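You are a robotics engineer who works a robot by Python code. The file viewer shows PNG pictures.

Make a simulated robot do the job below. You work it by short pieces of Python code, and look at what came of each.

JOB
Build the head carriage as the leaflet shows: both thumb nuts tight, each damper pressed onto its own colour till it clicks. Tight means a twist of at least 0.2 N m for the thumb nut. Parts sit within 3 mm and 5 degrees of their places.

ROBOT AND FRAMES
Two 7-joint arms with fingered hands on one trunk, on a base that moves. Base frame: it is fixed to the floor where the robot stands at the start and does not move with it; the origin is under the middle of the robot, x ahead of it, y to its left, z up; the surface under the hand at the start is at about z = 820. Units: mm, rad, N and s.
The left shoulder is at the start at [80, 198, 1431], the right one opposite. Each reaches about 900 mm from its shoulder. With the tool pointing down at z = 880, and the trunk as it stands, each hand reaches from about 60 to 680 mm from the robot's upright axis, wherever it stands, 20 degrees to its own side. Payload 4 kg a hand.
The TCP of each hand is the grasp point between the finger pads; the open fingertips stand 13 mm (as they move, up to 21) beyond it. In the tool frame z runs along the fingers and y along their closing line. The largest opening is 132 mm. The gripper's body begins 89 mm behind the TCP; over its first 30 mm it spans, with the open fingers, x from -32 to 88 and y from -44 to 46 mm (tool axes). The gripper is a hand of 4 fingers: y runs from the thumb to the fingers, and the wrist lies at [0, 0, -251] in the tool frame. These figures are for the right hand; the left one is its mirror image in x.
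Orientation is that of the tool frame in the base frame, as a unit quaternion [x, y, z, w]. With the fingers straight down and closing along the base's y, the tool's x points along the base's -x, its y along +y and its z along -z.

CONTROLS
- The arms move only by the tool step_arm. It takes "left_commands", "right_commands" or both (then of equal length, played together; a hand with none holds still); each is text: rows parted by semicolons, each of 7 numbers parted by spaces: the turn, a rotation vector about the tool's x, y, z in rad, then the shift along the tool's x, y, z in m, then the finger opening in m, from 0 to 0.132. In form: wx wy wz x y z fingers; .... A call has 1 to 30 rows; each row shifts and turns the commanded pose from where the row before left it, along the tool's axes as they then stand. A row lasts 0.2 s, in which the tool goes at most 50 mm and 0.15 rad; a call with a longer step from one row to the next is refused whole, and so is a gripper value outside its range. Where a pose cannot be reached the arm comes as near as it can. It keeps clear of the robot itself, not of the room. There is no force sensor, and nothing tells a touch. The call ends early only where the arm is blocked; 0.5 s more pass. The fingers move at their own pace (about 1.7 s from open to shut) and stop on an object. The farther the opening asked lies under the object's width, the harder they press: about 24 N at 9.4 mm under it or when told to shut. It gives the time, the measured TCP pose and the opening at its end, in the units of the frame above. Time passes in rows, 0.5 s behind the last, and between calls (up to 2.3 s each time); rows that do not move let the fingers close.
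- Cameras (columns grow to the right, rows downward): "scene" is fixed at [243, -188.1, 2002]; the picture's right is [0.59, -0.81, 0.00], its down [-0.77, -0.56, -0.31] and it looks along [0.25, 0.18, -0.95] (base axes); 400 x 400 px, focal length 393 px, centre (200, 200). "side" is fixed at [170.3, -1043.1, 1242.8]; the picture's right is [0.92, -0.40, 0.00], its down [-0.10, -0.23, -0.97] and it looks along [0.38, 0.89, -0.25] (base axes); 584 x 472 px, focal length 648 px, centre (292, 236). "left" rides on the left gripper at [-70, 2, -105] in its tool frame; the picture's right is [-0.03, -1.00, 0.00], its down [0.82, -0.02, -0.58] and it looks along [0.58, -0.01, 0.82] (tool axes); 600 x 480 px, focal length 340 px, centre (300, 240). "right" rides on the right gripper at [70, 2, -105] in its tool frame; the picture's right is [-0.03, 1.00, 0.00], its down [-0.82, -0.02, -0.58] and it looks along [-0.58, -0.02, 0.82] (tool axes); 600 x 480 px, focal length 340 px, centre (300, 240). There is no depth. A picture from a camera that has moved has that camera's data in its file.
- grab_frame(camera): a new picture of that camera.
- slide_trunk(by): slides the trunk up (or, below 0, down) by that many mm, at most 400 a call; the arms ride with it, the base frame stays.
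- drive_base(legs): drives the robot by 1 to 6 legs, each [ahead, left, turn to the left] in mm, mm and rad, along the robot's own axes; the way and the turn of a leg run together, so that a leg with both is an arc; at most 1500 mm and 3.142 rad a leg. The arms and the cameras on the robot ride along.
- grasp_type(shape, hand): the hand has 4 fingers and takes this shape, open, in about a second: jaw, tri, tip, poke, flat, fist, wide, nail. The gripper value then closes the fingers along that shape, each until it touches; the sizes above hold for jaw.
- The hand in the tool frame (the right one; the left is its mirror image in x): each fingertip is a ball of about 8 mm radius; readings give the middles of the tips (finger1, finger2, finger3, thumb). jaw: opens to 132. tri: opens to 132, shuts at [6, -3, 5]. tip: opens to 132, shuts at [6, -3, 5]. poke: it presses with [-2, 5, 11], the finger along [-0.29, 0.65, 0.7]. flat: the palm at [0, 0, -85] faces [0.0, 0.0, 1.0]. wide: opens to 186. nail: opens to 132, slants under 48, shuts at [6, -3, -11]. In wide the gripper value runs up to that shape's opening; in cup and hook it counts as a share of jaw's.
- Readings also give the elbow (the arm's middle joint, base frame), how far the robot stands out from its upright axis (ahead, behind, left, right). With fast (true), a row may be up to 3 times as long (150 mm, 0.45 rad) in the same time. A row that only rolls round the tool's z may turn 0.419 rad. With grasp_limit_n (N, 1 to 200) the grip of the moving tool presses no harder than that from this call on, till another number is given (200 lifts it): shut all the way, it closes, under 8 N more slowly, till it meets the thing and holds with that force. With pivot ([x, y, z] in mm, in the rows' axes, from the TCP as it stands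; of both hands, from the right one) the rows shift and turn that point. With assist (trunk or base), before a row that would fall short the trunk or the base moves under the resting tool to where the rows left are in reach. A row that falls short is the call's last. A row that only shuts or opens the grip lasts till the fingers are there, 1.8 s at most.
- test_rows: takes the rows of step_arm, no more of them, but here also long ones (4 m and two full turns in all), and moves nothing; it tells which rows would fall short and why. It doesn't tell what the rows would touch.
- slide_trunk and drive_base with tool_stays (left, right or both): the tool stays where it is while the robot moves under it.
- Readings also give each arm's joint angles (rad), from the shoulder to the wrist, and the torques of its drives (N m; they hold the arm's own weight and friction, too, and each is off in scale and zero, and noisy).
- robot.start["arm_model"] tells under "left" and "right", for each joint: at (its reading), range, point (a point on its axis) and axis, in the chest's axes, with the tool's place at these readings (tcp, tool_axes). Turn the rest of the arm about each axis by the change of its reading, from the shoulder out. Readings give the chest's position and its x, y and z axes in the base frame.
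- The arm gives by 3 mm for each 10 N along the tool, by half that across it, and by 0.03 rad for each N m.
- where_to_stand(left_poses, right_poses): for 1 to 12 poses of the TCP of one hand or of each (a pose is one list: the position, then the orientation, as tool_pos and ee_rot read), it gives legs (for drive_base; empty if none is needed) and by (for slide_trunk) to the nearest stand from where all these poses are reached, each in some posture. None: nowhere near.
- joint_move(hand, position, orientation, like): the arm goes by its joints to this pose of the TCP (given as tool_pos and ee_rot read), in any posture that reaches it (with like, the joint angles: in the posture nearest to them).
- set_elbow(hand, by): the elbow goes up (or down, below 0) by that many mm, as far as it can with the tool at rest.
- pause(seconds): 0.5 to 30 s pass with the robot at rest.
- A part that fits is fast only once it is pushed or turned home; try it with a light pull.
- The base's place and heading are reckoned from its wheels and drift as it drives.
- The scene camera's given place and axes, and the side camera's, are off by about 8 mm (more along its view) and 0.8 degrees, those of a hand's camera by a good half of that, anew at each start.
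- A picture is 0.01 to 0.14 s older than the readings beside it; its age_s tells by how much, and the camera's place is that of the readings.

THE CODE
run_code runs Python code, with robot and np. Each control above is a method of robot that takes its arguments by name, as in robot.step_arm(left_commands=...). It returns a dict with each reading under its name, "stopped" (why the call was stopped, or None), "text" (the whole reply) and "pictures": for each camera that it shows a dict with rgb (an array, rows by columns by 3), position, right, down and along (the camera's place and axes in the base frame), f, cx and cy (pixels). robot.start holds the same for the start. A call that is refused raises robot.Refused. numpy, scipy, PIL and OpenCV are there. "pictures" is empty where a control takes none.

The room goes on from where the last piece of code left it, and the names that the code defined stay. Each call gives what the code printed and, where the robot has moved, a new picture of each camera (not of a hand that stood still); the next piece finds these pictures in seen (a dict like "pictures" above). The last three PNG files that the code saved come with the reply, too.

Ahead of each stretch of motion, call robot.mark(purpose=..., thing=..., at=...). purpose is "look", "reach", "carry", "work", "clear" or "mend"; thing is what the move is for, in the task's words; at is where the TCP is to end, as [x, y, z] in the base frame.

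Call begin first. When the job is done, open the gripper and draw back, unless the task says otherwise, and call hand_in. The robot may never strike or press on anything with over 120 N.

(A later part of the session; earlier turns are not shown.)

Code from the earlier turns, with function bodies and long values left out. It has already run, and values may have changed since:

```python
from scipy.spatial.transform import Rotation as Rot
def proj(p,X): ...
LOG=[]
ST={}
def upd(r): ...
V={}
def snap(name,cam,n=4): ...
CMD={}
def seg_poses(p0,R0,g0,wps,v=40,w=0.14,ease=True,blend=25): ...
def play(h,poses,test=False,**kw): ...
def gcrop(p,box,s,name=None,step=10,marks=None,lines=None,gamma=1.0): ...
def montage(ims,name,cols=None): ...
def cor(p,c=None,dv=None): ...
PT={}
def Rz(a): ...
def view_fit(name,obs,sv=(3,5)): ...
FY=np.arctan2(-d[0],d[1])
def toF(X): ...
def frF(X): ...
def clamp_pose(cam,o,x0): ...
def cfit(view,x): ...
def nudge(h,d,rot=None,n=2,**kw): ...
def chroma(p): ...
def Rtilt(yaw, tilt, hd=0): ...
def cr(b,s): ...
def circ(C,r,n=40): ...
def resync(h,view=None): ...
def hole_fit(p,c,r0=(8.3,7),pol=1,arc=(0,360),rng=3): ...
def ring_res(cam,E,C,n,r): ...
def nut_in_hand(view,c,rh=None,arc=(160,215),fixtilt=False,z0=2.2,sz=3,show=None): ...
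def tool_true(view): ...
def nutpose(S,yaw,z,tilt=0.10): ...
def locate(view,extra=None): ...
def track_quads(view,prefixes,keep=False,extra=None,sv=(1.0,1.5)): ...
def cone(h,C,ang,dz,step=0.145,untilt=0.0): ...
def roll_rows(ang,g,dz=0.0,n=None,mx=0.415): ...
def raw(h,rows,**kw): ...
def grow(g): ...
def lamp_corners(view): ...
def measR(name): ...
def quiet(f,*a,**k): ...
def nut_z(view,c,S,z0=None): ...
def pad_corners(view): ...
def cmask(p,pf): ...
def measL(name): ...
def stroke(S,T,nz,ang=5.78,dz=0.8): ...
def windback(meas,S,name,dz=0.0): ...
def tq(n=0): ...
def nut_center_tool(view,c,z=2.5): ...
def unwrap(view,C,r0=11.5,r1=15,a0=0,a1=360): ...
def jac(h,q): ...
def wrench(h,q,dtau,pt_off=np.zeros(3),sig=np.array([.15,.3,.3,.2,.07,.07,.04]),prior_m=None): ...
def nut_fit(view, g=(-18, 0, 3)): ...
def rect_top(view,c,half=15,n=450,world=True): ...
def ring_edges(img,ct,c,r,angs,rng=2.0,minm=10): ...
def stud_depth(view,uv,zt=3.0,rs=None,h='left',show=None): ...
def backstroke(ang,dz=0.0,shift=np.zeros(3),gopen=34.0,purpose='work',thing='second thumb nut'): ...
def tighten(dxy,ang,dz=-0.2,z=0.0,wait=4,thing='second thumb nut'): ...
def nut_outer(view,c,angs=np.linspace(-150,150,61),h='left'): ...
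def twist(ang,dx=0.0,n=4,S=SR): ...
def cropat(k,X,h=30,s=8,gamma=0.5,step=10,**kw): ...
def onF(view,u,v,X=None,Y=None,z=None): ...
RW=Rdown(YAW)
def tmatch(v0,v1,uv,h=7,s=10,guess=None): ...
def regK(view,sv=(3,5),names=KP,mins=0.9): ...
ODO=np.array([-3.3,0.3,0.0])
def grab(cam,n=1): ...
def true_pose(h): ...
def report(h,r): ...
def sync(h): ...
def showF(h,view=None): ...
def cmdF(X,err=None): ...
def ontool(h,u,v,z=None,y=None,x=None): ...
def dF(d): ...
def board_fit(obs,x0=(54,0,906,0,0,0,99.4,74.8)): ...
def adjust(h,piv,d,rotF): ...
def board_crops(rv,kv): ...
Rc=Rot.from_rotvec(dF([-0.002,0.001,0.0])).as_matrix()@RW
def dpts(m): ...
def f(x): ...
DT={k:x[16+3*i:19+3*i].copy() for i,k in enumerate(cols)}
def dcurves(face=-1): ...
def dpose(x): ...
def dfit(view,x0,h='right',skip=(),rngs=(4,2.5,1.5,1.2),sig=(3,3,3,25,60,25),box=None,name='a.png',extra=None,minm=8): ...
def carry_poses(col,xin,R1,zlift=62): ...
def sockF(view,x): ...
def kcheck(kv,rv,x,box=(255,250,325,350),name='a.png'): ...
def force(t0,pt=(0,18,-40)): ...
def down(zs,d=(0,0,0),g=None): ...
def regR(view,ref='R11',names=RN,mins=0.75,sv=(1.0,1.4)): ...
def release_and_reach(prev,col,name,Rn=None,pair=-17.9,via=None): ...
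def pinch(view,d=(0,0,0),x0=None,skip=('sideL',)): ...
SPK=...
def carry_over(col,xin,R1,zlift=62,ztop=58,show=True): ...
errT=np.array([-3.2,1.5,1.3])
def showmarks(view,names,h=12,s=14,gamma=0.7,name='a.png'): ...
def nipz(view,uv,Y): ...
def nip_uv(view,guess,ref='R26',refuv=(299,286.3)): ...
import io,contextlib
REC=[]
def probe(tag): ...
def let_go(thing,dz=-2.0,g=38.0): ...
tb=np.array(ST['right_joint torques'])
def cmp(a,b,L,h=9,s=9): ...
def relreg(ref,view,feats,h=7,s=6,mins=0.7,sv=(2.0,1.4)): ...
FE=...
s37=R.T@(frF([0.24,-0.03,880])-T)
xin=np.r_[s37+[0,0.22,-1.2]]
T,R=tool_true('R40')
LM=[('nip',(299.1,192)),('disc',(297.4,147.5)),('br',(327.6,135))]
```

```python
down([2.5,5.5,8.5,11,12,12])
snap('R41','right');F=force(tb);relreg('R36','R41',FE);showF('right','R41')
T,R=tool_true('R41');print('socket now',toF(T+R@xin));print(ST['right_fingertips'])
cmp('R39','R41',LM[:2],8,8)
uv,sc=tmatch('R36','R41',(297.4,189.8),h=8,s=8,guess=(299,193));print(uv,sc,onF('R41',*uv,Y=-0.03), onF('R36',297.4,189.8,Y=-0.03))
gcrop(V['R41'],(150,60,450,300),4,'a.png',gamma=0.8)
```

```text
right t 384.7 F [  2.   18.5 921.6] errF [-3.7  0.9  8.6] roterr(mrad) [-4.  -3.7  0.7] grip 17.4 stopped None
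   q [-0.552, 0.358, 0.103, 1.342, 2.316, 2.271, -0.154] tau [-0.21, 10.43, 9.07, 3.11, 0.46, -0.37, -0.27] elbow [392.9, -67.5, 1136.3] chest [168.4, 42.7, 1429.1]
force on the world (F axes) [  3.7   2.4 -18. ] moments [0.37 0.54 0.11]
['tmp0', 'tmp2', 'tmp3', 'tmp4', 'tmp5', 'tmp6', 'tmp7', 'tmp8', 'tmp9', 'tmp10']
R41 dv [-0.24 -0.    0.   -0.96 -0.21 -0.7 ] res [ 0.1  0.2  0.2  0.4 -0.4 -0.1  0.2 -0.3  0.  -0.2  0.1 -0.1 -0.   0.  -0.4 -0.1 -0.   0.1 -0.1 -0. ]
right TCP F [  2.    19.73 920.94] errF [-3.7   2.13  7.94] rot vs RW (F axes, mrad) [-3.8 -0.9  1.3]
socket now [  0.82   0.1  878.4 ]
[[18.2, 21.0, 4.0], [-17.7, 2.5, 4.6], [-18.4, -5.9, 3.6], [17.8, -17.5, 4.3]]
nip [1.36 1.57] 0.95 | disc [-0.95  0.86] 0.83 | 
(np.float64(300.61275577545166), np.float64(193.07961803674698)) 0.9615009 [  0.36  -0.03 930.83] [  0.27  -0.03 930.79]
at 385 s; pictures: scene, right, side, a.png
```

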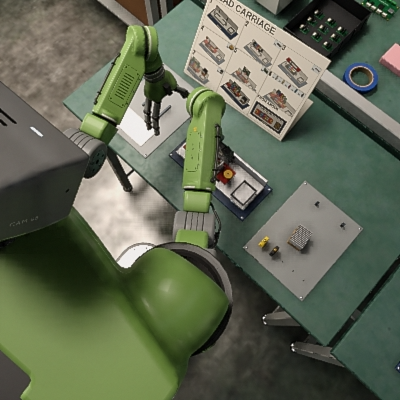

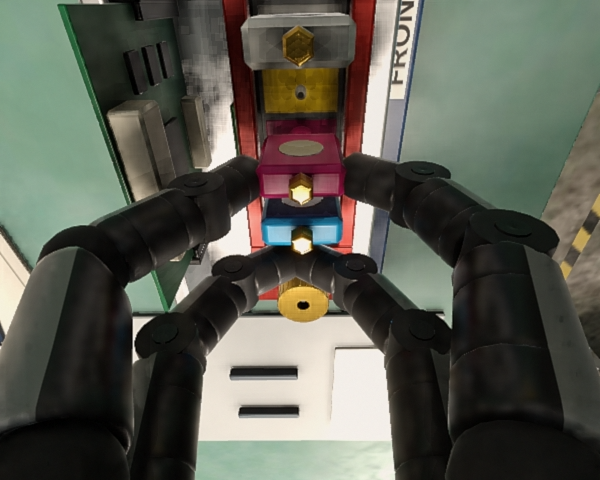

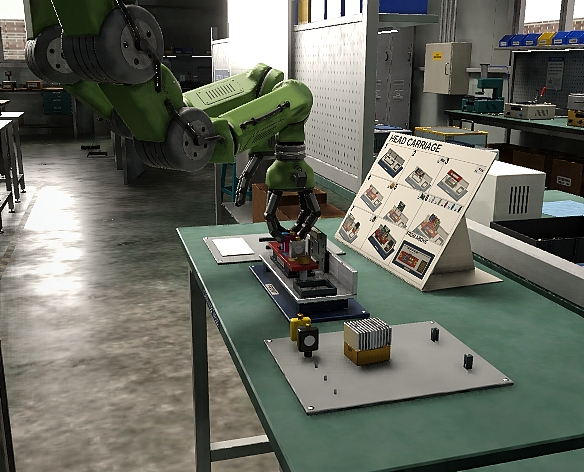

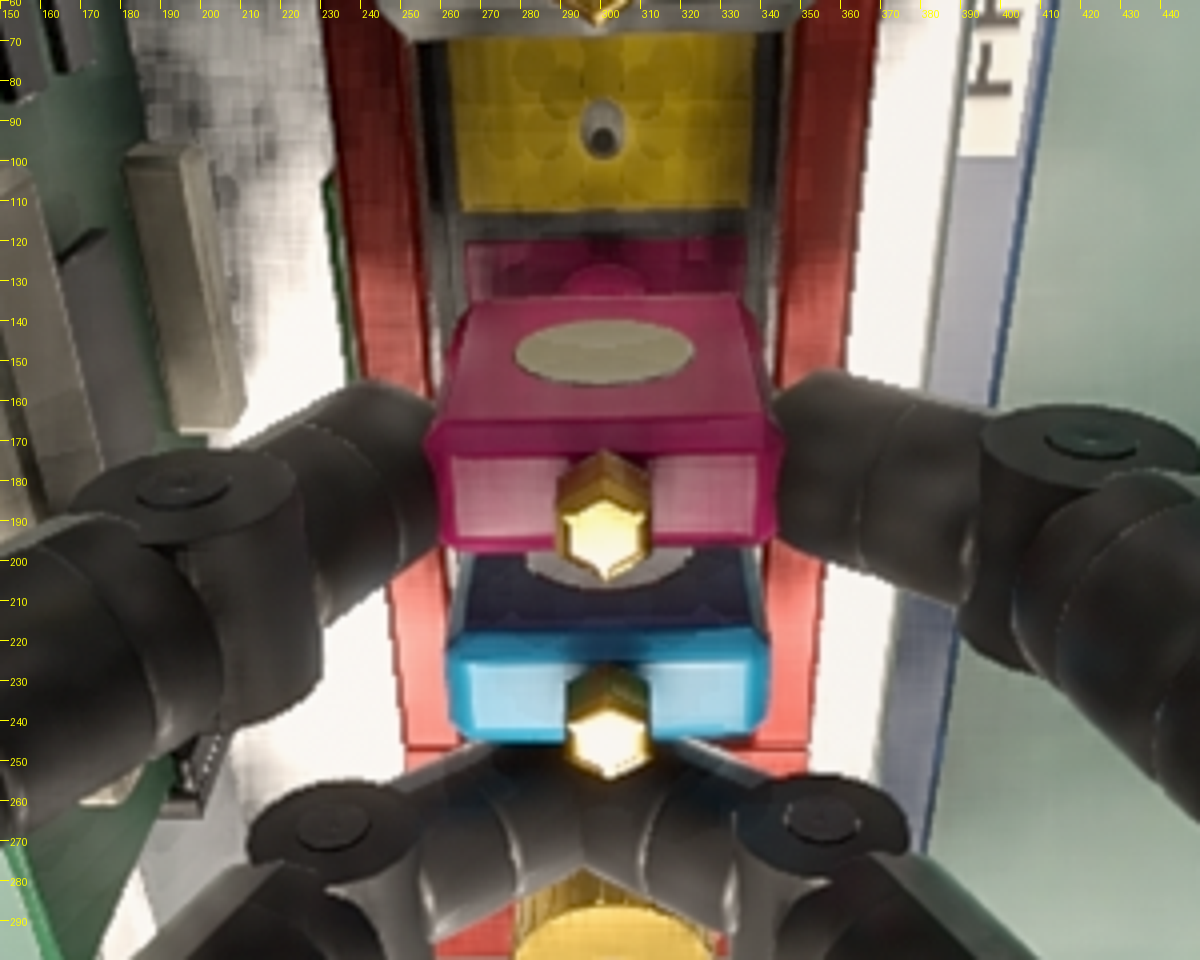

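```python
def probe2(tag,ref,FE,nipuv,Y,inh):
    with contextlib.redirect_stdout(io.StringIO()):
        snap(tag,'right',3);relreg(ref,tag,FE);F=force(tb)
    uv,sc=tmatch(ref,tag,nipuv,h=8,s=9,guess=nipuv);u2,_=tmatch(inh[0],tag,inh[1],h=8,s=8,guess=inh[1])
    print('cmd %.2f tcp %.2f nipple z %.2f (ref %.2f) F'%(CMD['right'][0][2],tool_true(tag)[0][2],onF(tag,*uv,Y=Y)[2],onF(ref,*nipuv,Y=Y)[2]),F.round(1),'in hand',(np.array(u2)-inh[1]).round(2),'TCP F',toF(tool_true(tag)[0]).round(1))
down([-3,-6.5,-8.7,-9.6,-9.6])
probe2('R42','R36',FE,(297.4,189.8),-0.03,('R39',(299.1,192)))
```

```text
right t 385.9 F [  2.9  19.2 923.3] errF [-2.8  1.6  0.7] roterr(mrad) [0.7 3.1 4.8] grip 16.9 stopped None
   q [-0.55, 0.347, 0.113, 1.354, 2.307, 2.29, -0.168] tau [-0.18, 17.49, 19.18, 7.66, 0.01, -0.13, -0.28] elbow [389.8, -70.1, 1137.1] chest [171.6, 43.1, 1429.7]
cmd 922.60 tcp 922.74 nipple z 930.57 (ref 930.79) F [ 1.6 -0.1  2.5] in hand [ 0.09 -0.44] TCP F [  1.5  19.5 922.7]
at 386 s; pictures: scene, side
```

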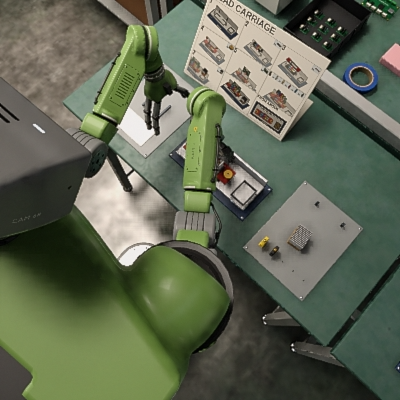

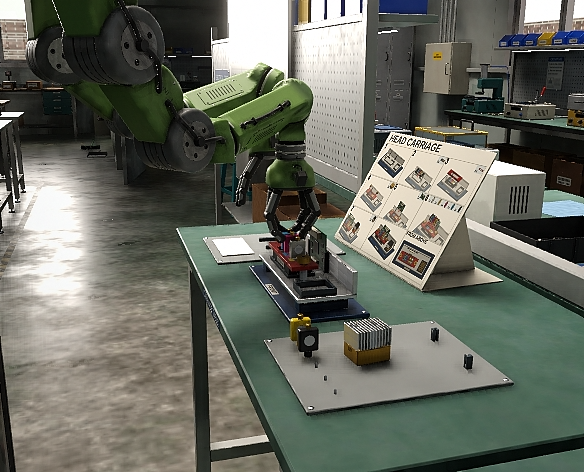

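```python
down([-0.9,-0.9,-0.9])
probe2('R43','R36',FE,(297.4,189.8),-0.03,('R39',(299.1,192)))
```

```text
right t 386.6 F [  2.9  19.3 923.7] errF [-2.8  1.7  0.2] roterr(mrad) [2.  1.6 0.7] grip 16.6 stopped None
   q [-0.55, 0.344, 0.115, 1.358, 2.307, 2.292, -0.169] tau [-0.82, 18.96, 20.45, 8.99, -0.12, -0.38, -0.09] elbow [386.8, -68.8, 1137.6] chest [171.1, 42.8, 1428.5]
cmd 923.50 tcp 923.21 nipple z 930.72 (ref 930.79) F [2.1 1.8 4.2] in hand [-0.29 -1.03] TCP F [  1.5  19.5 923.2]
at 387 s; pictures: scene, side
```

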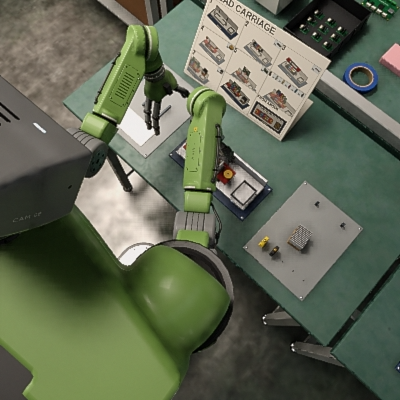

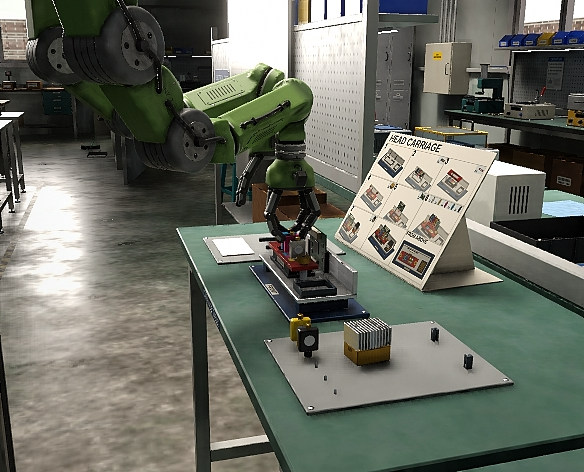

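```python
let_go('magenta damper',dz=-1.7,g=34.0)
p,R,g=CMD['right']
tg=frF([0.9,38.4,923.7])-dF([-4.3,2.0,1.2])
print((tg-p)@Rz(FY))
robot.mark(purpose='reach',thing='cyan damper',at=[float(x) for x in frF([0.9,38.4,923.7])])
d=(tg-p)@Rz(FY)
play('right',[(p+dF([d[0],1.5,2.5]),R,34.5),(p+dF([d[0],7,4.2]),R,35.0),(p+dF([d[0],d[1]-5,4.2]),R,35.0),(p+dF([d[0],d[1]-1,2.5]),R,35.0),(tg,R,35.0)])
snap('R44','right');snap('K28','left');relreg('R36','R44',FE);showF('right','R44');print(ST['right_fingertips'])
F=force(tb);tb2=np.array(ST['right_joint torques'])
gcrop(V['R44'],(150,20,450,300),4,'a.png',gamma=0.8,marks=proj(cor(V['R44']),np.array([PT[k] for k in('nip_cy','nip_mg','nip_wh','spk_ye','nutLtop')])))
```

```text
right t 388.3 F [  2.7  19.3 923.7] errF [-3.   1.7  1.9] roterr(mrad) [0.5 0.3 3.5] grip 34.7 stopped None
   q [-0.552, 0.346, 0.115, 1.356, 2.306, 2.29, -0.168] tau [-0.89, 16.15, 16.34, 6.53, 0.13, 0.17, -0.02] elbow [386.8, -68.8, 1137.6] chest [171.4, 43.0, 1429.3]
[-0.5 18.8  0.7]
right t 389.7 F [  1.3  38.6 923.5] errF [-3.9  2.2  1. ] roterr(mrad) [-2.3  0.4  3.5] grip 33.9 stopped None
   q [-0.581, 0.394, 0.096, 1.306, 2.327, 2.257, -0.115] tau [-0.68, 16.27, 16.89, 6.9, 0.3, 0.07, -0.11] elbow [393.7, -62.2, 1143.6] chest [171.5, 43.0, 1429.3]
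['tmp0', 'tmp2', 'tmp3', 'tmp5', 'tmp6', 'tmp7', 'tmp8', 'tmp9', 'tmp10']
R44 dv [ 0.57 -0.1   0.    0.33 -0.53  0.36] res [-0.1 -0.2  0.3  0.  -0.2  0.8  0.1 -0.4 -0.  -0.2 -0.1  0.3  0.   0.1 -0.  -0.1  0.   0.2]
right TCP F [  1.88  38.34 923.53] errF [-3.32  1.94  1.03] rot vs RW (F axes, mrad) [-2.5  0.3  3.4]
[[17.8, 25.0, 5.4], [-18.7, 24.7, 5.0], [-17.6, -24.6, 4.7], [17.3, -24.7, 5.1]]
force on the world (F axes) [ 1.2  1.4 -1.5] moments [-0.04  0.31 -0.08]
at 390 s; pictures: scene, right, side, a.png
```

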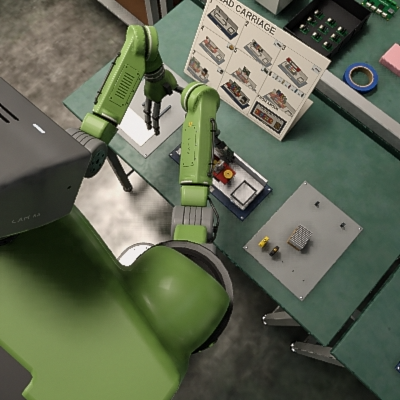

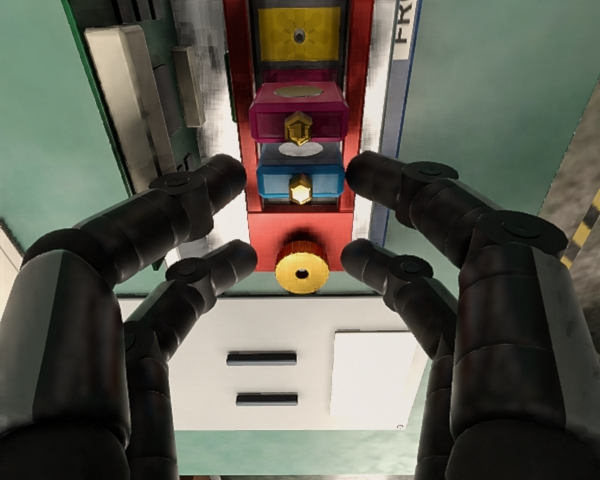

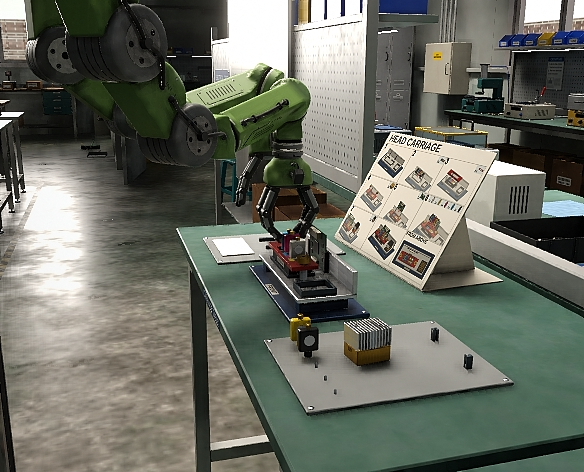

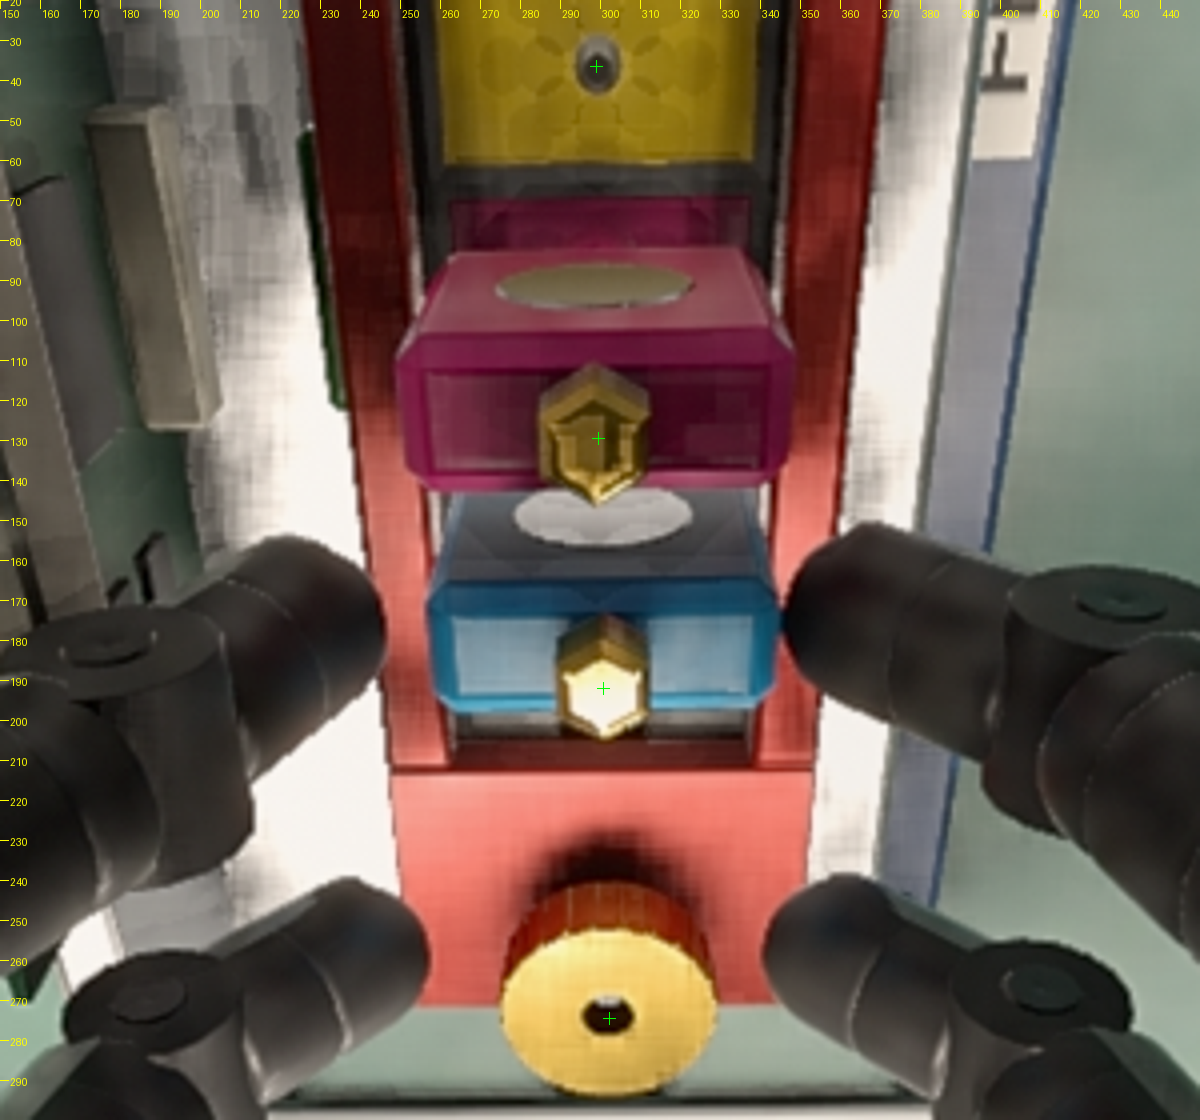

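```python
p,R,g=CMD['right'];p=p+dF([-0.7,0,0])
robot.mark(purpose='work',thing='cyan damper',at=[float(x) for x in frF([1.2,38.4,923.5])])
play('right',[(p,R,34.0),(p,R,0.0),(p,R,0.0),(p,R,0.0),(p,R,0.0)])
tb=tb2
FE2=[(299.3,36.2,887.6),(299,130,930.2),(261,60.5,880),(338,60,880),(302,273.8,901.8),(227.5,357,832),(296,364,832),(335,332,829),(400,38,833),(237,399,832),(268,212,893),(345,212,893)]
probe2('R45','R44',FE2,(300.7,193),19.85,('R44',(300.7,193)));print(ST['right_fingertips'])
snap('K29','left');cmp('K28','K29',[('cy',(287,310)),('mg',(287,321.5)),('nut',(289,239)),('wh',(287,338))],4,4)
montage([gcrop(V[k],(230,60,370,300),4,gamma=0.8) for k in('R44','R45')],'a.png')
```

```text
right t 391.4 F [  0.6  39.1 924.8] errF [-3.9  2.7  2.3] roterr(mrad) [2.  1.6 3.5] grip 15.5 stopped None
   q [-0.583, 0.391, 0.099, 1.309, 2.325, 2.26, -0.117] tau [-0.93, 16.05, 16.85, 6.3, 0.04, 0.16, -0.12] elbow [393.3, -61.4, 1142.0] chest [171.5, 43.1, 1429.3]
cmd 922.50 tcp 924.09 nipple z 930.68 (ref 930.82) F [-0.7 -0.4  0.2] in hand [-3.8  -0.87] TCP F [  0.8  38.3 924.1]
[[17.8, 21.5, 6.0], [-18.3, 8.1, 5.4], [-18.2, -6.9, 6.2], [17.6, -21.0, 6.6]]
cy [0.04 0.03] 0.97 | mg [0.09 0.2 ] 0.95 | nut [-0.17  0.12] 0.96 | wh [-0.01  0.12] 0.95 |
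at 391 s; pictures: scene, right, side, a.png
```

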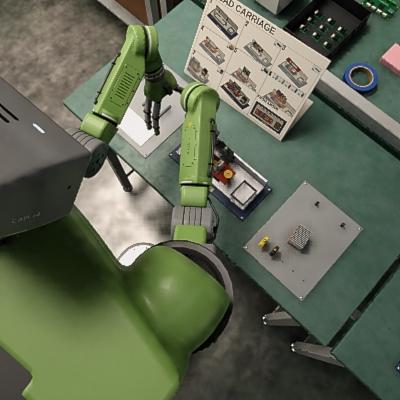

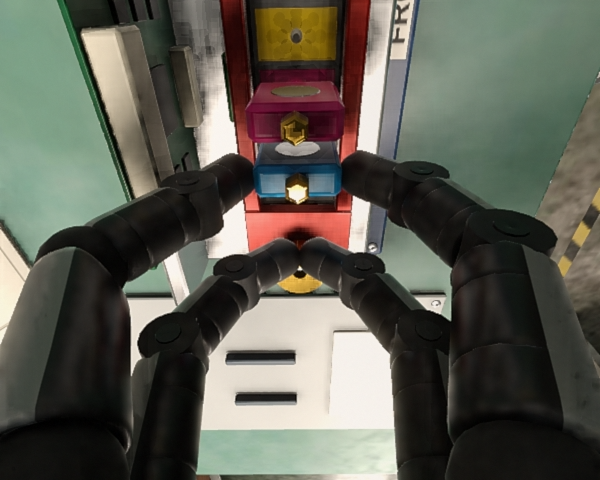

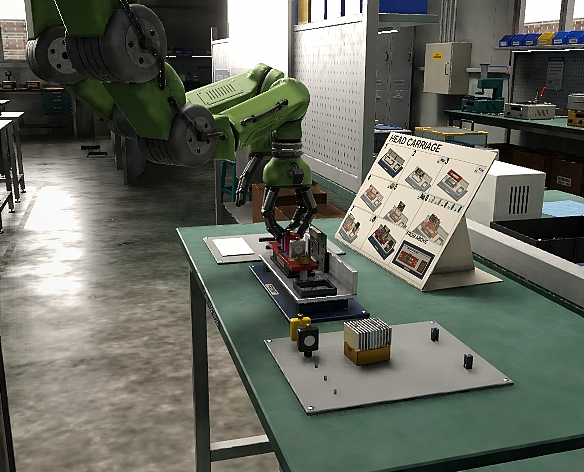

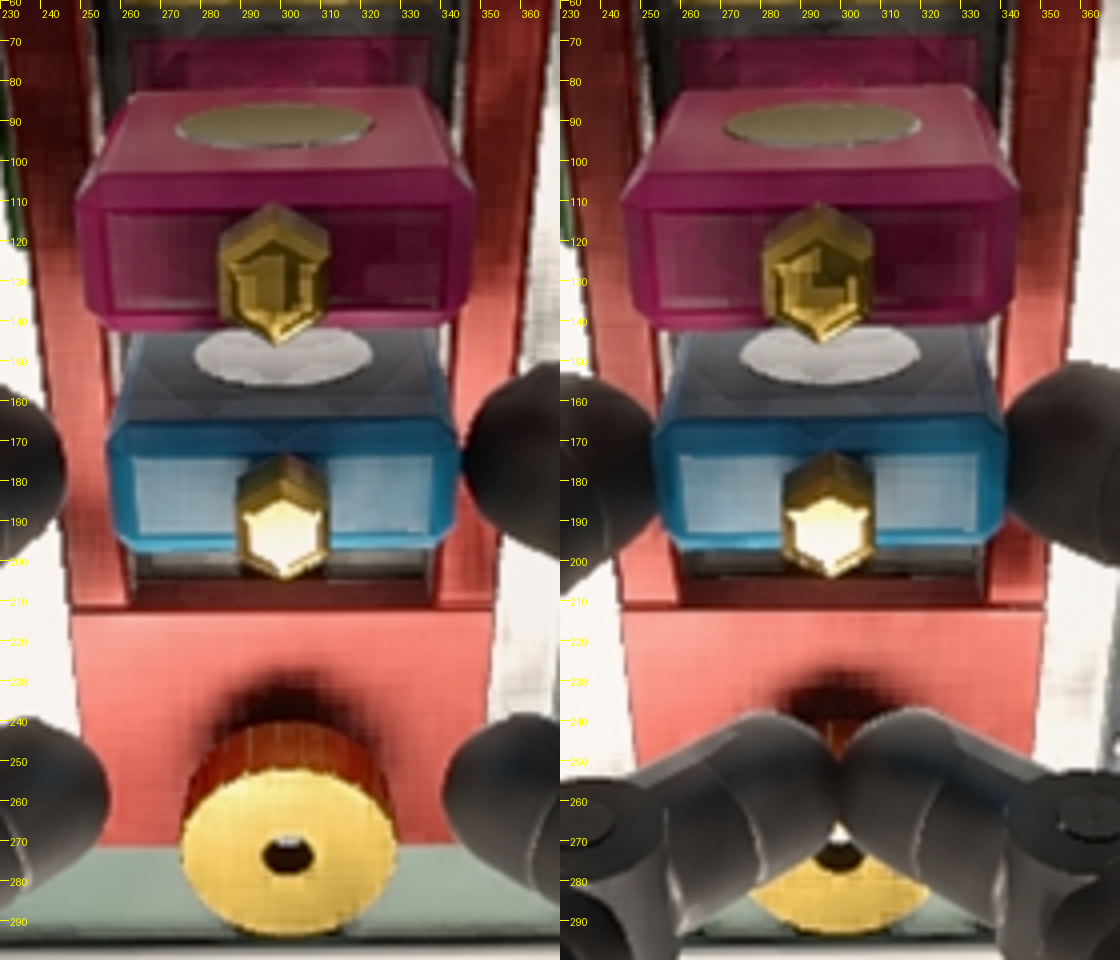

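```python
r=upd(robot.pause(seconds=0.5));report('right',r)
probe2('R46','R44',FE2,(300.7,193),19.85,('R45',(296.9,192.1)));print(ST['right_fingertips'])
snap('K30','left');cmp('K28','K30',[('cy',(287,310)),('mg',(287,321.5)),('nut',(289,239)),('wh',(287,338))],4,4)
montage([gcrop(V[k],(230,60,370,300),4,gamma=0.8) for k in('R45','R46')],'a.png')
```

```text
right t 391.9 F [  0.8  39.  924.3] errF [-3.7  2.6  1.8] roterr(mrad) [0.5 0.3 3.5] grip 15.5 stopped None
   q [-0.583, 0.391, 0.098, 1.311, 2.327, 2.258, -0.115] tau [-0.6, 16.78, 17.03, 7.1, 0.04, 0.23, -0.16] elbow [393.9, -59.6, 1142.7] chest [171.9, 43.2, 1429.3]
cmd 922.50 tcp 923.35 nipple z 930.58 (ref 930.82) F [-1.1 -1.5  2.5] in hand [0.66 0.94] TCP F [  1.   38.3 923.4]
[[18.6, 20.0, 4.6], [-18.4, 4.7, 3.7], [-17.8, -4.0, 3.6], [17.7, -19.3, 5.1]]
cy [-0.18  0.1 ] 0.89 | mg [0.03 0.31] 0.93 | nut [-0.41  0.19] 0.95 | wh [-0.14  0.18] 0.9 |
at 392 s; pictures: scene, side, a.png
```

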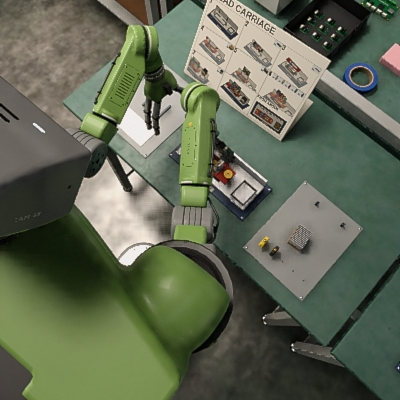

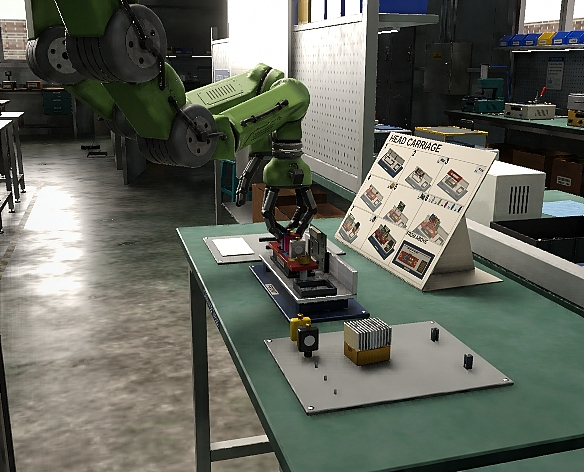

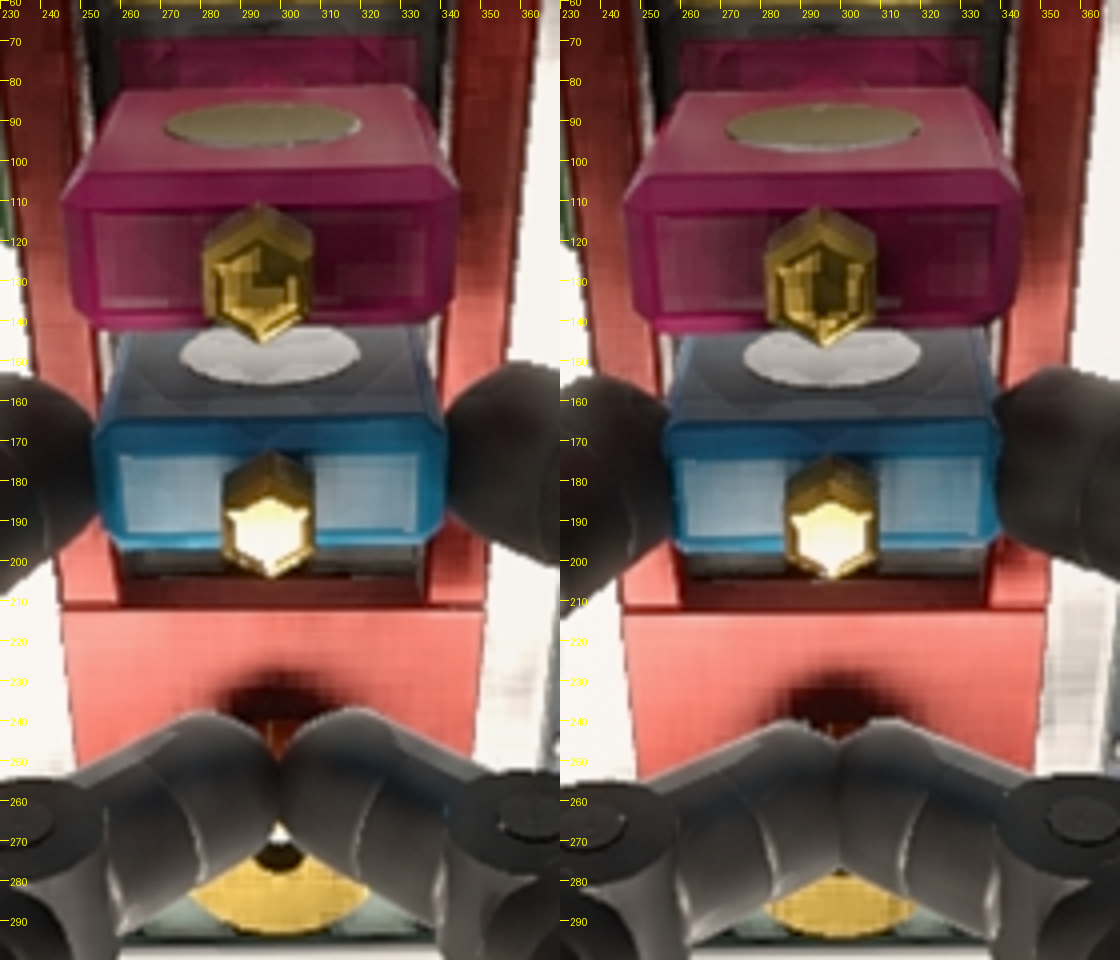

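```python
cmp('K24','K25',[('cy',(287,310)),('mg',(287,321)),('nut',(289,239)),('wh',(287,338))],4,4)
down([-0.9,-0.9,-0.9])
probe2('R47','R44',FE2,(300.7,193),19.85,('R45',(296.9,192.1)));print(ST['right_fingertips'])
snap('K31','left');cmp('K28','K31',[('cy',(287,310)),('mg',(287,321.5)),('nut',(289,239)),('wh',(287,338))],4,4)
```

```text
cy [-0.14  0.  ] 0.97 | mg [0.04 0.49] 0.87 | nut [-0.28  0.01] 0.98 | wh [-0.09  0.19] 0.91 | 
right t 392.6 F [  0.6  39.  924.4] errF [-3.9  2.6  1. ] roterr(mrad) [0.5 0.3 3.5] grip 15.4 stopped None
   q [-0.583, 0.387, 0.099, 1.314, 2.325, 2.26, -0.117] tau [-0.08, 16.77, 17.49, 7.6, 0.1, 0.3, -0.12] elbow [393.9, -59.6, 1142.7] chest [172.8, 43.8, 1428.0]
cmd 923.40 tcp 923.52 nipple z 930.51 (ref 930.82) F [-1.1 -2.5  3.8] in hand [0.14 0.85] TCP F [  0.9  38.2 923.5]
[[18.6, 20.0, 4.6], [-18.4, 4.7, 3.7], [-17.8, -4.0, 3.6], [17.7, -19.3, 5.1]]
cy [-0.36  0.47] 0.84 | mg [-0.4   0.55] 0.87 | nut [-0.4   0.41] 0.91 | wh [-0.27  0.21] 0.86 |
at 393 s; pictures: scene, side
```

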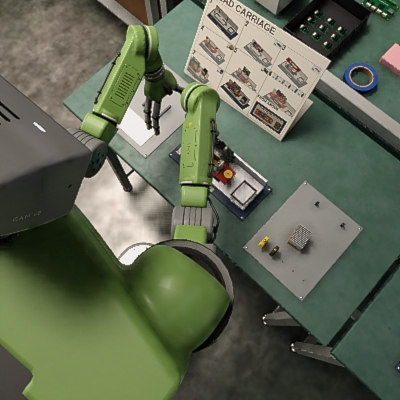

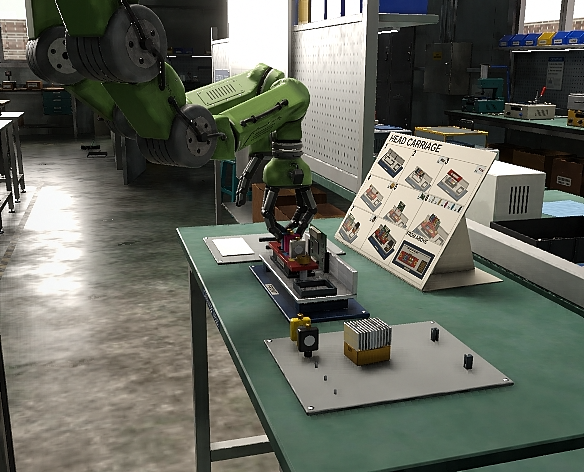

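```python
print(np.array(REC).round(2))
print(type(LOG),len(LOG))
for r in LOG[-75:]:
    try: print(r['clock'],toF(np.array(r['right_tool_pos'])+ODO).round(1),r['right_gripper_width'],r['right_joint torques'])
    except Exception as e: print(type(r),e);break
```

```text
[[920.96 932.29   0.  ]
 [920.16 931.58   1.59]
 [919.36 931.66  -0.1 ]
 [918.56 930.25  -3.44]
 [917.76 930.17  -4.55]
 [916.96 930.26  -3.56]
 [916.16 930.14  -6.37]
 [915.36 930.02  -6.95]
 [920.56 930.11   3.45]]
<class 'list'> 156
230.6 [ 182.2 -680.8 1083.6] 131.8 [-0.22, 23.66, 19.88, 6.29, 0.08, 0.23, -0.16]
231.9 [ 182.1 -681.  1083.6] 131.8 [-0.77, 24.03, 19.38, 7.42, -0.02, 0.03, -0.11]
236.6 [ 181.8 -680.8 1083.7] 131.8 [-0.87, 24.86, 19.4, 6.31, 0.04, 0.04, -0.12]
239.4 [  85.2 -693.1 1082.7] 131.8 [0.44, 23.93, 20.06, 7.77, -0.13, 0.18, -0.26]
242.3 [ 130.8 -377.5  975.8] 108.4 [-0.34, 18.25, 17.17, 6.41, 0.04, 0.23, -0.2]
244.9 [ 129.9 -379.2  898.1] 29.0 [-0.59, 18.41, 16.37, 6.43, 0.06, 0.3, -0.15]
246.2 [ 133.  -380.3  896.8] 17.3 [-0.5, 17.48, 16.26, 7.22, 0.05, 0.32, -0.17]
251.2 [ 47.6   0.8 978.4] 17.3 [0.0, 17.68, 17.17, 6.8, 0.07, 0.26, -0.22]
253.0 [ 50.2   3.8 962.2] 18.3 [3.49, 5.78, 6.14, 2.61, -1.42, -0.97, -0.35]
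254.7 [ 47.5   2.2 964.2] 18.0 [-1.6, 18.32, 17.88, 7.09, 0.3, 0.52, -0.09]
256.1 [ 47.5   0.5 950.7] 18.0 [-1.77, 16.65, 16.26, 6.65, 0.68, 0.57, -0.22]
257.5 [ 48.3  -0.7 928. ] 18.0 [-0.17, 14.83, 12.89, 4.5, 0.11, 0.09, -0.15]
260.0 [ 48.   -0.6 931.3] 29.4 [-0.9, 17.83, 16.21, 6.19, 0.17, 0.17, -0.16]
264.9 [ -71.  -465.4  871. ] 43.6 [-1.0, 9.81, 12.77, 6.11, 0.22, 0.06, -0.18]
270.8 [ -71.4 -467.   866. ] 6.7 [-0.11, 9.24, 13.67, 7.43, 0.09, 0.24, -0.13]
276.2 [  0.8 -16.9 934.5] 6.7 [0.14, 14.13, 15.63, 7.23, 0.18, 0.16, -0.16]
280.5 [  0.8 -18.3 925.7] 6.7 [-0.97, 13.49, 15.33, 7.15, 0.29, 0.04, -0.1]
282.7 [  0.3 -17.  921.1] 7.0 [0.37, 9.49, 9.99, 5.01, 0.21, 0.1, -0.15]
286.1 [  0.2 -18.4 919.7] 6.9 [-0.03, 7.43, 7.14, 2.92, -0.04, -1.09, -0.18]
290.1 [ -0.7 -18.7 920.6] 6.6 [-0.69, 18.23, 18.8, 8.86, -0.09, 0.16, -0.12]
292.8 [ -2.3 -17.4 928.2] 34.8 [0.3, 14.27, 15.82, 6.64, -0.34, -0.27, -0.1]
297.4 [ -71.2 -428.3  869.2] 43.5 [-0.28, 7.94, 13.16, 6.6, 0.15, 0.16, -0.14]
302.9 [ -71.2 -428.3  869.2] 6.0 [-0.3, 8.45, 12.96, 6.9, 0.08, 0.12, -0.12]
308.5 [ -0.6   1.1 935.4] 6.0 [0.49, 15.08, 16.17, 6.95, 0.03, 0.31, -0.17]
309.7 [  1.1   0.7 925. ] 5.9 [-0.03, 14.17, 15.84, 6.63, 0.04, -0.16, -0.18]
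311.0 [  1.2   0.6 920. ] 6.0 [0.48, 10.16, 9.46, 3.32, -0.31, -1.02, -0.08]
311.9 [  1.1   1.2 922.8] 5.9 [1.16, 16.94, 19.17, 7.91, -0.58, -0.1, -0.14]
313.6 [ -0.2   1.1 929.4] 34.7 [-0.82, 14.69, 16.0, 7.59, -0.38, -0.03, -0.2]
318.3 [ -72.  -387.2  868.9] 42.3 [-0.24, 5.94, 13.58, 6.86, 0.13, 0.15, -0.21]
324.1 [ -69.9 -387.9  868.6] 7.1 [-0.38, 6.93, 13.48, 5.99, 0.13, 0.18, -0.16]
329.1 [ -0.1 -59.3 934.6] 7.1 [-0.48, 12.64, 16.36, 7.47, 0.1, 0.22, -0.26]
333.1 [ -0.8 -56.  923.8] 7.2 [-0.51, 14.11, 15.37, 6.92, 0.28, -0.02, -0.21]
335.1 [ -0.3 -56.6 919.7] 7.9 [-0.18, 7.86, 7.98, 2.36, -0.04, -0.62, -0.19]
336.7 [ -1.  -57.7 921.6] 7.6 [-0.2, 15.76, 19.01, 8.47, -0.18, 0.0, -0.14]
340.6 [  1.5 -58.8 923.4] 7.6 [-0.35, 13.1, 15.17, 6.85, 0.12, 0.19, -0.1]
341.9 [ -0.6 -58.7 934.9] 7.6 [-0.91, 12.82, 16.55, 6.57, -0.01, 0.19, -0.15]
345.5 [ -0.  -58.1 924.7] 7.6 [-0.5, 13.09, 15.45, 7.27, 0.14, -0.1, 0.01]
347.4 [  0.5 -57.5 919.2] 8.0 [-0.63, 9.42, 8.93, 3.7, 0.2, -0.63, -0.05]
348.8 [  0.7 -58.6 924.4] 7.8 [0.31, 13.52, 15.59, 6.93, 0.1, -0.05, -0.03]
349.5 [  0.6 -58.6 924.1] 7.8 [-0.66, 13.94, 16.24, 7.25, 0.13, -0.08, -0.14]
350.1 [  0.6 -58.5 924. ] 7.8 [0.06, 13.51, 16.44, 6.43, 0.06, 0.2, -0.15]
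351.7 [  0.5 -58.7 933.2] 7.8 [-0.6, 13.74, 15.95, 5.66, 0.08, 0.04, -0.06]
352.8 [  0.7 -56.7 922.6] 7.8 [-0.58, 13.41, 15.54, 7.32, 0.22, -0.01, -0.12]
354.1 [  0.3 -59.5 918.7] 8.0 [0.28, 7.16, 7.59, 2.69, 0.09, -0.62, -0.15]
357.6 [  0.2 -58.1 920.9] 8.0 [-0.21, 14.51, 17.53, 7.16, -0.2, 0.09, -0.25]
358.2 [  0.2 -58.1 921. ] 8.0 [0.31, 15.39, 17.94, 7.58, -0.12, -0.13, -0.18]
358.9 [  0.2 -58.1 921. ] 8.0 [0.29, 15.02, 18.05, 7.65, -0.01, -0.11, -0.15]
361.8 [  2.  -58.3 922. ] 8.0 [0.33, 13.09, 16.53, 6.65, 0.23, 0.26, -0.19]
363.0 [  0.7 -57.7 933.7] 8.0 [-0.95, 13.52, 15.55, 5.7, 0.04, 0.19, -0.22]
364.3 [  0.2 -57.9 922. ] 8.0 [-0.99, 12.71, 15.85, 6.18, 0.17, 0.24, -0.11]
365.2 [  0.2 -58.7 920.7] 8.0 [-0.99, 13.76, 14.98, 6.36, -0.01, 0.3, -0.25]
366.1 [ -0.  -59.1 920.6] 8.0 [-0.76, 12.71, 14.47, 6.57, 0.2, 0.26, -0.14]
366.8 [  0.6 -57.9 921. ] 8.0 [-1.02, 11.93, 13.85, 5.81, 0.38, 0.18, -0.13]
367.5 [  0.5 -58.1 920.1] 8.0 [0.17, 12.2, 13.47, 5.05, 0.36, 0.1, -0.2]
368.1 [  0.5 -58.1 920.1] 8.0 [-0.18, 11.24, 13.52, 5.48, 0.16, 0.12, -0.17]
368.8 [  0.4 -58.2 919.9] 7.9 [-0.29, 10.06, 11.33, 5.37, 0.18, 0.1, -0.1]
369.5 [  0.6 -58.1 919.8] 7.9 [-0.59, 10.94, 13.23, 5.28, 0.14, -0.18, 0.03]
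372.4 [  0.5 -58.4 919.6] 8.0 [-0.52, 7.18, 7.6, 2.96, -0.03, -0.25, -0.1]
373.5 [  0.6 -58.7 921.2] 7.8 [-0.37, 13.17, 17.04, 7.69, -0.18, 0.29, -0.13]
374.2 [  0.7 -58.7 921.3] 7.8 [-0.29, 14.68, 17.6, 7.28, 0.02, -0.06, -0.19]
375.5 [  0.8 -58.5 920.6] 39.1 [-0.19, 13.43, 16.6, 6.92, 0.05, 0.27, -0.15]
377.4 [ -0.6  19.1 938. ] 34.7 [-0.33, 15.45, 16.24, 6.95, 0.12, 0.11, -0.2]
378.7 [  0.   18.4 924.8] 35.0 [-0.76, 15.4, 16.81, 7.92, 0.09, -0.02, -0.2]
379.8 [  0.1  18.4 924.7] 19.8 [-1.02, 15.9, 15.64, 6.72, 0.23, 0.25, -0.19]
381.2 [  0.7  19.  925.9] 16.8 [-0.34, 16.36, 16.7, 6.83, 0.13, -0.08, -0.14]
382.3 [  0.4  19.8 937.6] 16.8 [-0.28, 16.54, 16.85, 6.73, -0.05, 0.22, -0.15]
383.4 [  1.4  19.4 926.9] 16.8 [0.06, 15.07, 16.85, 6.36, 0.09, 0.11, -0.15]
384.7 [  2.   18.5 921.6] 17.4 [-0.21, 10.43, 9.07, 3.11, 0.46, -0.37, -0.27]
385.9 [  2.9  19.2 923.3] 16.9 [-0.18, 17.49, 19.18, 7.66, 0.01, -0.13, -0.28]
386.6 [  2.9  19.3 923.7] 16.6 [-0.82, 18.96, 20.45, 8.99, -0.12, -0.38, -0.09]
388.3 [  2.7  19.3 923.7] 34.7 [-0.89, 16.15, 16.34, 6.53, 0.13, 0.17, -0.02]
389.7 [  1.3  38.6 923.5] 33.9 [-0.68, 16.27, 16.89, 6.9, 0.3, 0.07, -0.11]
391.4 [  0.6  39.1 924.8] 15.5 [-0.93, 16.05, 16.85, 6.3, 0.04, 0.16, -0.12]
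391.9 [  0.8  39.  924.3] 15.5 [-0.6, 16.78, 17.03, 7.1, 0.04, 0.23, -0.16]
392.6 [  0.6  39.  924.4] 15.4 [-0.08, 16.77, 17.49, 7.6, 0.1, 0.3, -0.12]
at 393 s; pictures: none, as the robot has not moved
```

```python
print('Rc vs RW',1000*Rot.from_matrix(Rc@RW.T).as_rotvec()@Rz(FY),'cmd vs RW',1000*Rot.from_matrix(CMD['right'][1]@RW.T).as_rotvec()@Rz(FY))
p,R,g=CMD['right'];p=p+[0,0,-1.5];g=35.0
Rf=Rz(-np.pi)@RW
tt=frF([DT['bk'][0]-0.4,DT['bk'][1],869.3])-Rf@np.array([17.9,0,0]);tg=tt-dF(errT)
Ry=lambda a:Rz(a)@RW
wps=[(p+[0,0,22],R,35.0,14),(p+[0,0,40]+dF([-4,-10,0]),Ry(-0.1),38.0,24),(p+dF([-35,-150,42]),Ry(-1.3),44.0,40),(tg+[0,0,70]+dF([8,70,0]),Ry(-2.5),44.0,40),(tg+[0,0,38],Ry(-np.pi+0.03),44.0,30),(tg+[0,0,22],Rf,44.0,16)]
ps=seg_poses(p,R,g,wps,40,0.145);print(len(ps))
for q in ps: print(toF(q[0]).round(1),round(float(Rot.from_matrix(q[1]@RW.T).as_rotvec()[2]),2),round(q[2],1))
sv=CMD['right'];CMD['right']=[p,R,g];play('right',ps,test=True);CMD['right']=sv
print(robot.start['arm_model']['right'])
```

```text
Rc vs RW [-2.  1. -0.] cmd vs RW [-2.  1. -0.]
26
[  4.5  36.4 926.5] -0.0 35.0
[  4.1  35.4 939.8] -0.0 35.0
[  1.5  28.1 954.9] -0.07 37.2
[ -2.4  13.4 962. ] -0.21 38.6
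[ -6.1  -3.3 962.3] -0.35 39.3
[ -9.8 -20.  962.6] -0.5 40.0
[-13.5 -36.7 962.8] -0.64 40.7
[-17.2 -53.5 963. ] -0.78 41.4
[-20.9 -70.2 963.3] -0.93 42.1
[-24.6 -86.9 963.5] -1.07 42.9
[ -28.3 -103.7  963.7] -1.21 43.6
[ -31.9 -121.7  962.4] -1.36 44.0
[ -35.4 -141.3  959.6] -1.5 44.0
[ -38.9 -161.   956.5] -1.64 44.0
[ -42.3 -180.7  953.4] -1.79 44.0
[ -45.8 -200.4  950.3] -1.93 44.0
[ -49.3 -220.1  947.2] -2.07 44.0
[ -52.8 -239.8  944.1] -2.22 44.0
[ -56.2 -259.5  941. ] -2.36 44.0
[ -59.3 -278.5  936.8] -2.5 44.0
[ -61.5 -295.6  930.3] -2.65 44.0
[ -63.4 -312.   922.8] -2.79 44.0
[ -65.3 -328.4  915.3] -2.93 44.0
[ -66.9 -342.8  906.8] -3.08 44.0
[ -67.6 -348.7  895.3] -3.13 44.0
[ -67.6 -348.7  890. ] 3.14 44.0
every row is in reach
right fingertips at the last pose, as now bent (base frame): [[555.0, -251.0, 888.0], [536.0, -285.0, 889.0], [527.0, -284.0, 889.0], [517.0, -247.0, 888.0]]
26 rows
{'at': [0.86795, 1.15995, -0.21276, 0.87947, 2.29808, 2.30453, -0.14102], 'range': [[-1.8675, 1.8675], [-1.15192, 2.16421], [-0.45379, 1.65806], [0.03491, 2.56563], [-2.86234, 2.86234], [-2.86234, 2.86234], [-3.00197, 3.00197]], 'point': [[77.0, -194.9, 100.7], [77.2, -195.1, 0.6], [176.9, -312.6, -66.1], [278.8, -432.8, -134.5], [345.7, -511.9, -144.4], [475.4, -664.9, -91.3], [475.6, -665.1, -161.3]], 'axis': [[0.0019, -0.0017, -1.0], [-0.763, -0.6464, -0.0004], [-0.763, -0.6464, -0.0004], [-0.763, -0.6464, -0.0004], [0.6249, -0.7377, 0.2556], [0.8588, -0.1229, -0.4973], [0.003, -0.0024, -1.0]], 'slides': [False, False, False, False, False, False, False], 'tcp': [476.1, -665.5, -342.7], 'tool_axes': [[-1.0, 0.0, -0.0029], [0.0, 1.0, -0.0024], [0.003, -0.0024, -1.0]]}
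at 393 s; pictures: scene, side
```

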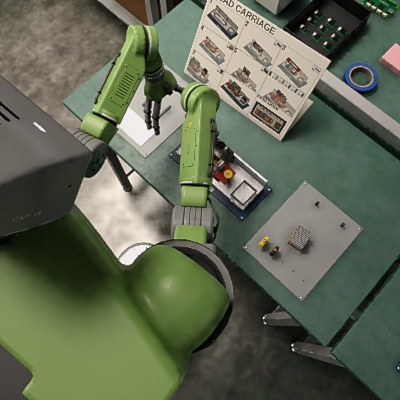

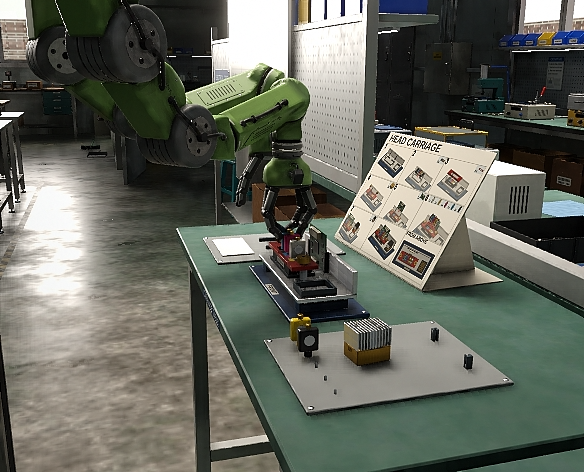

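```python
let_go('cyan damper',dz=-1.5,g=35.0)
robot.mark(purpose='reach',thing='black damper',at=[float(x) for x in tt])
play('right',ps)
snap('R48','right');snap('K32','left');showF('right','R48');print(ST['right_fingertips'])
cmp('K28','K32',[('cy',(287,310)),('mg',(287,321.5)),('nut',(289,239)),('wh',(287,338))],4,4)
gcrop(V['R48'],(0,0,600,480),2,'a.png',step=50,marks=proj(cor(V['R48']),np.array([frF([DT[k][0],DT[k][1],876.6]) for k in('bk','ye')])))
```

```text
right t 394.3 F [ -0.1  38.3 922.5] errF [-4.6  1.9  0.6] roterr(mrad) [2.  1.6 3.5] grip 35.3 stopped None
   q [-0.583, 0.391, 0.098, 1.309, 2.328, 2.257, -0.113] tau [-0.48, 16.65, 17.1, 6.63, 0.04, 0.19, -0.24] elbow [391.7, -61.5, 1144.3] chest [171.1, 44.7, 1428.8]
right t 400.5 F [ -71.7 -348.8  891.2] errF [-4.1 -0.1  1.2] roterr(mrad) [-2.6  3.   0.7] grip 42.8 stopped None
   q [0.368, -0.101, 0.0, 1.946, 2.274, 2.339, 2.023] tau [-0.39, 6.28, 12.06, 6.52, -0.04, 0.06, -0.1] elbow [246.6, -156.3, 1095.5] chest [169.6, 41.5, 1433.1]
right TCP F [ -71.49 -349.25  890.67] errF [-3.88 -0.56  0.67] rot vs RW (F axes, mrad) [   -3.2    -5.9 -3141.4]
[[18.3, 29.2, 5.7], [-18.2, 29.6, 6.2], [-18.2, -29.7, 4.4], [18.1, -29.4, 4.6]]
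cy [-0.03 -0.71] 0.9 | mg [ 0.16 -0.74] 0.75 | nut [-0.07 -0.87] 0.99 | wh [-0.11  0.33] 0.6 |
at 401 s; pictures: scene, right, side, a.png
```

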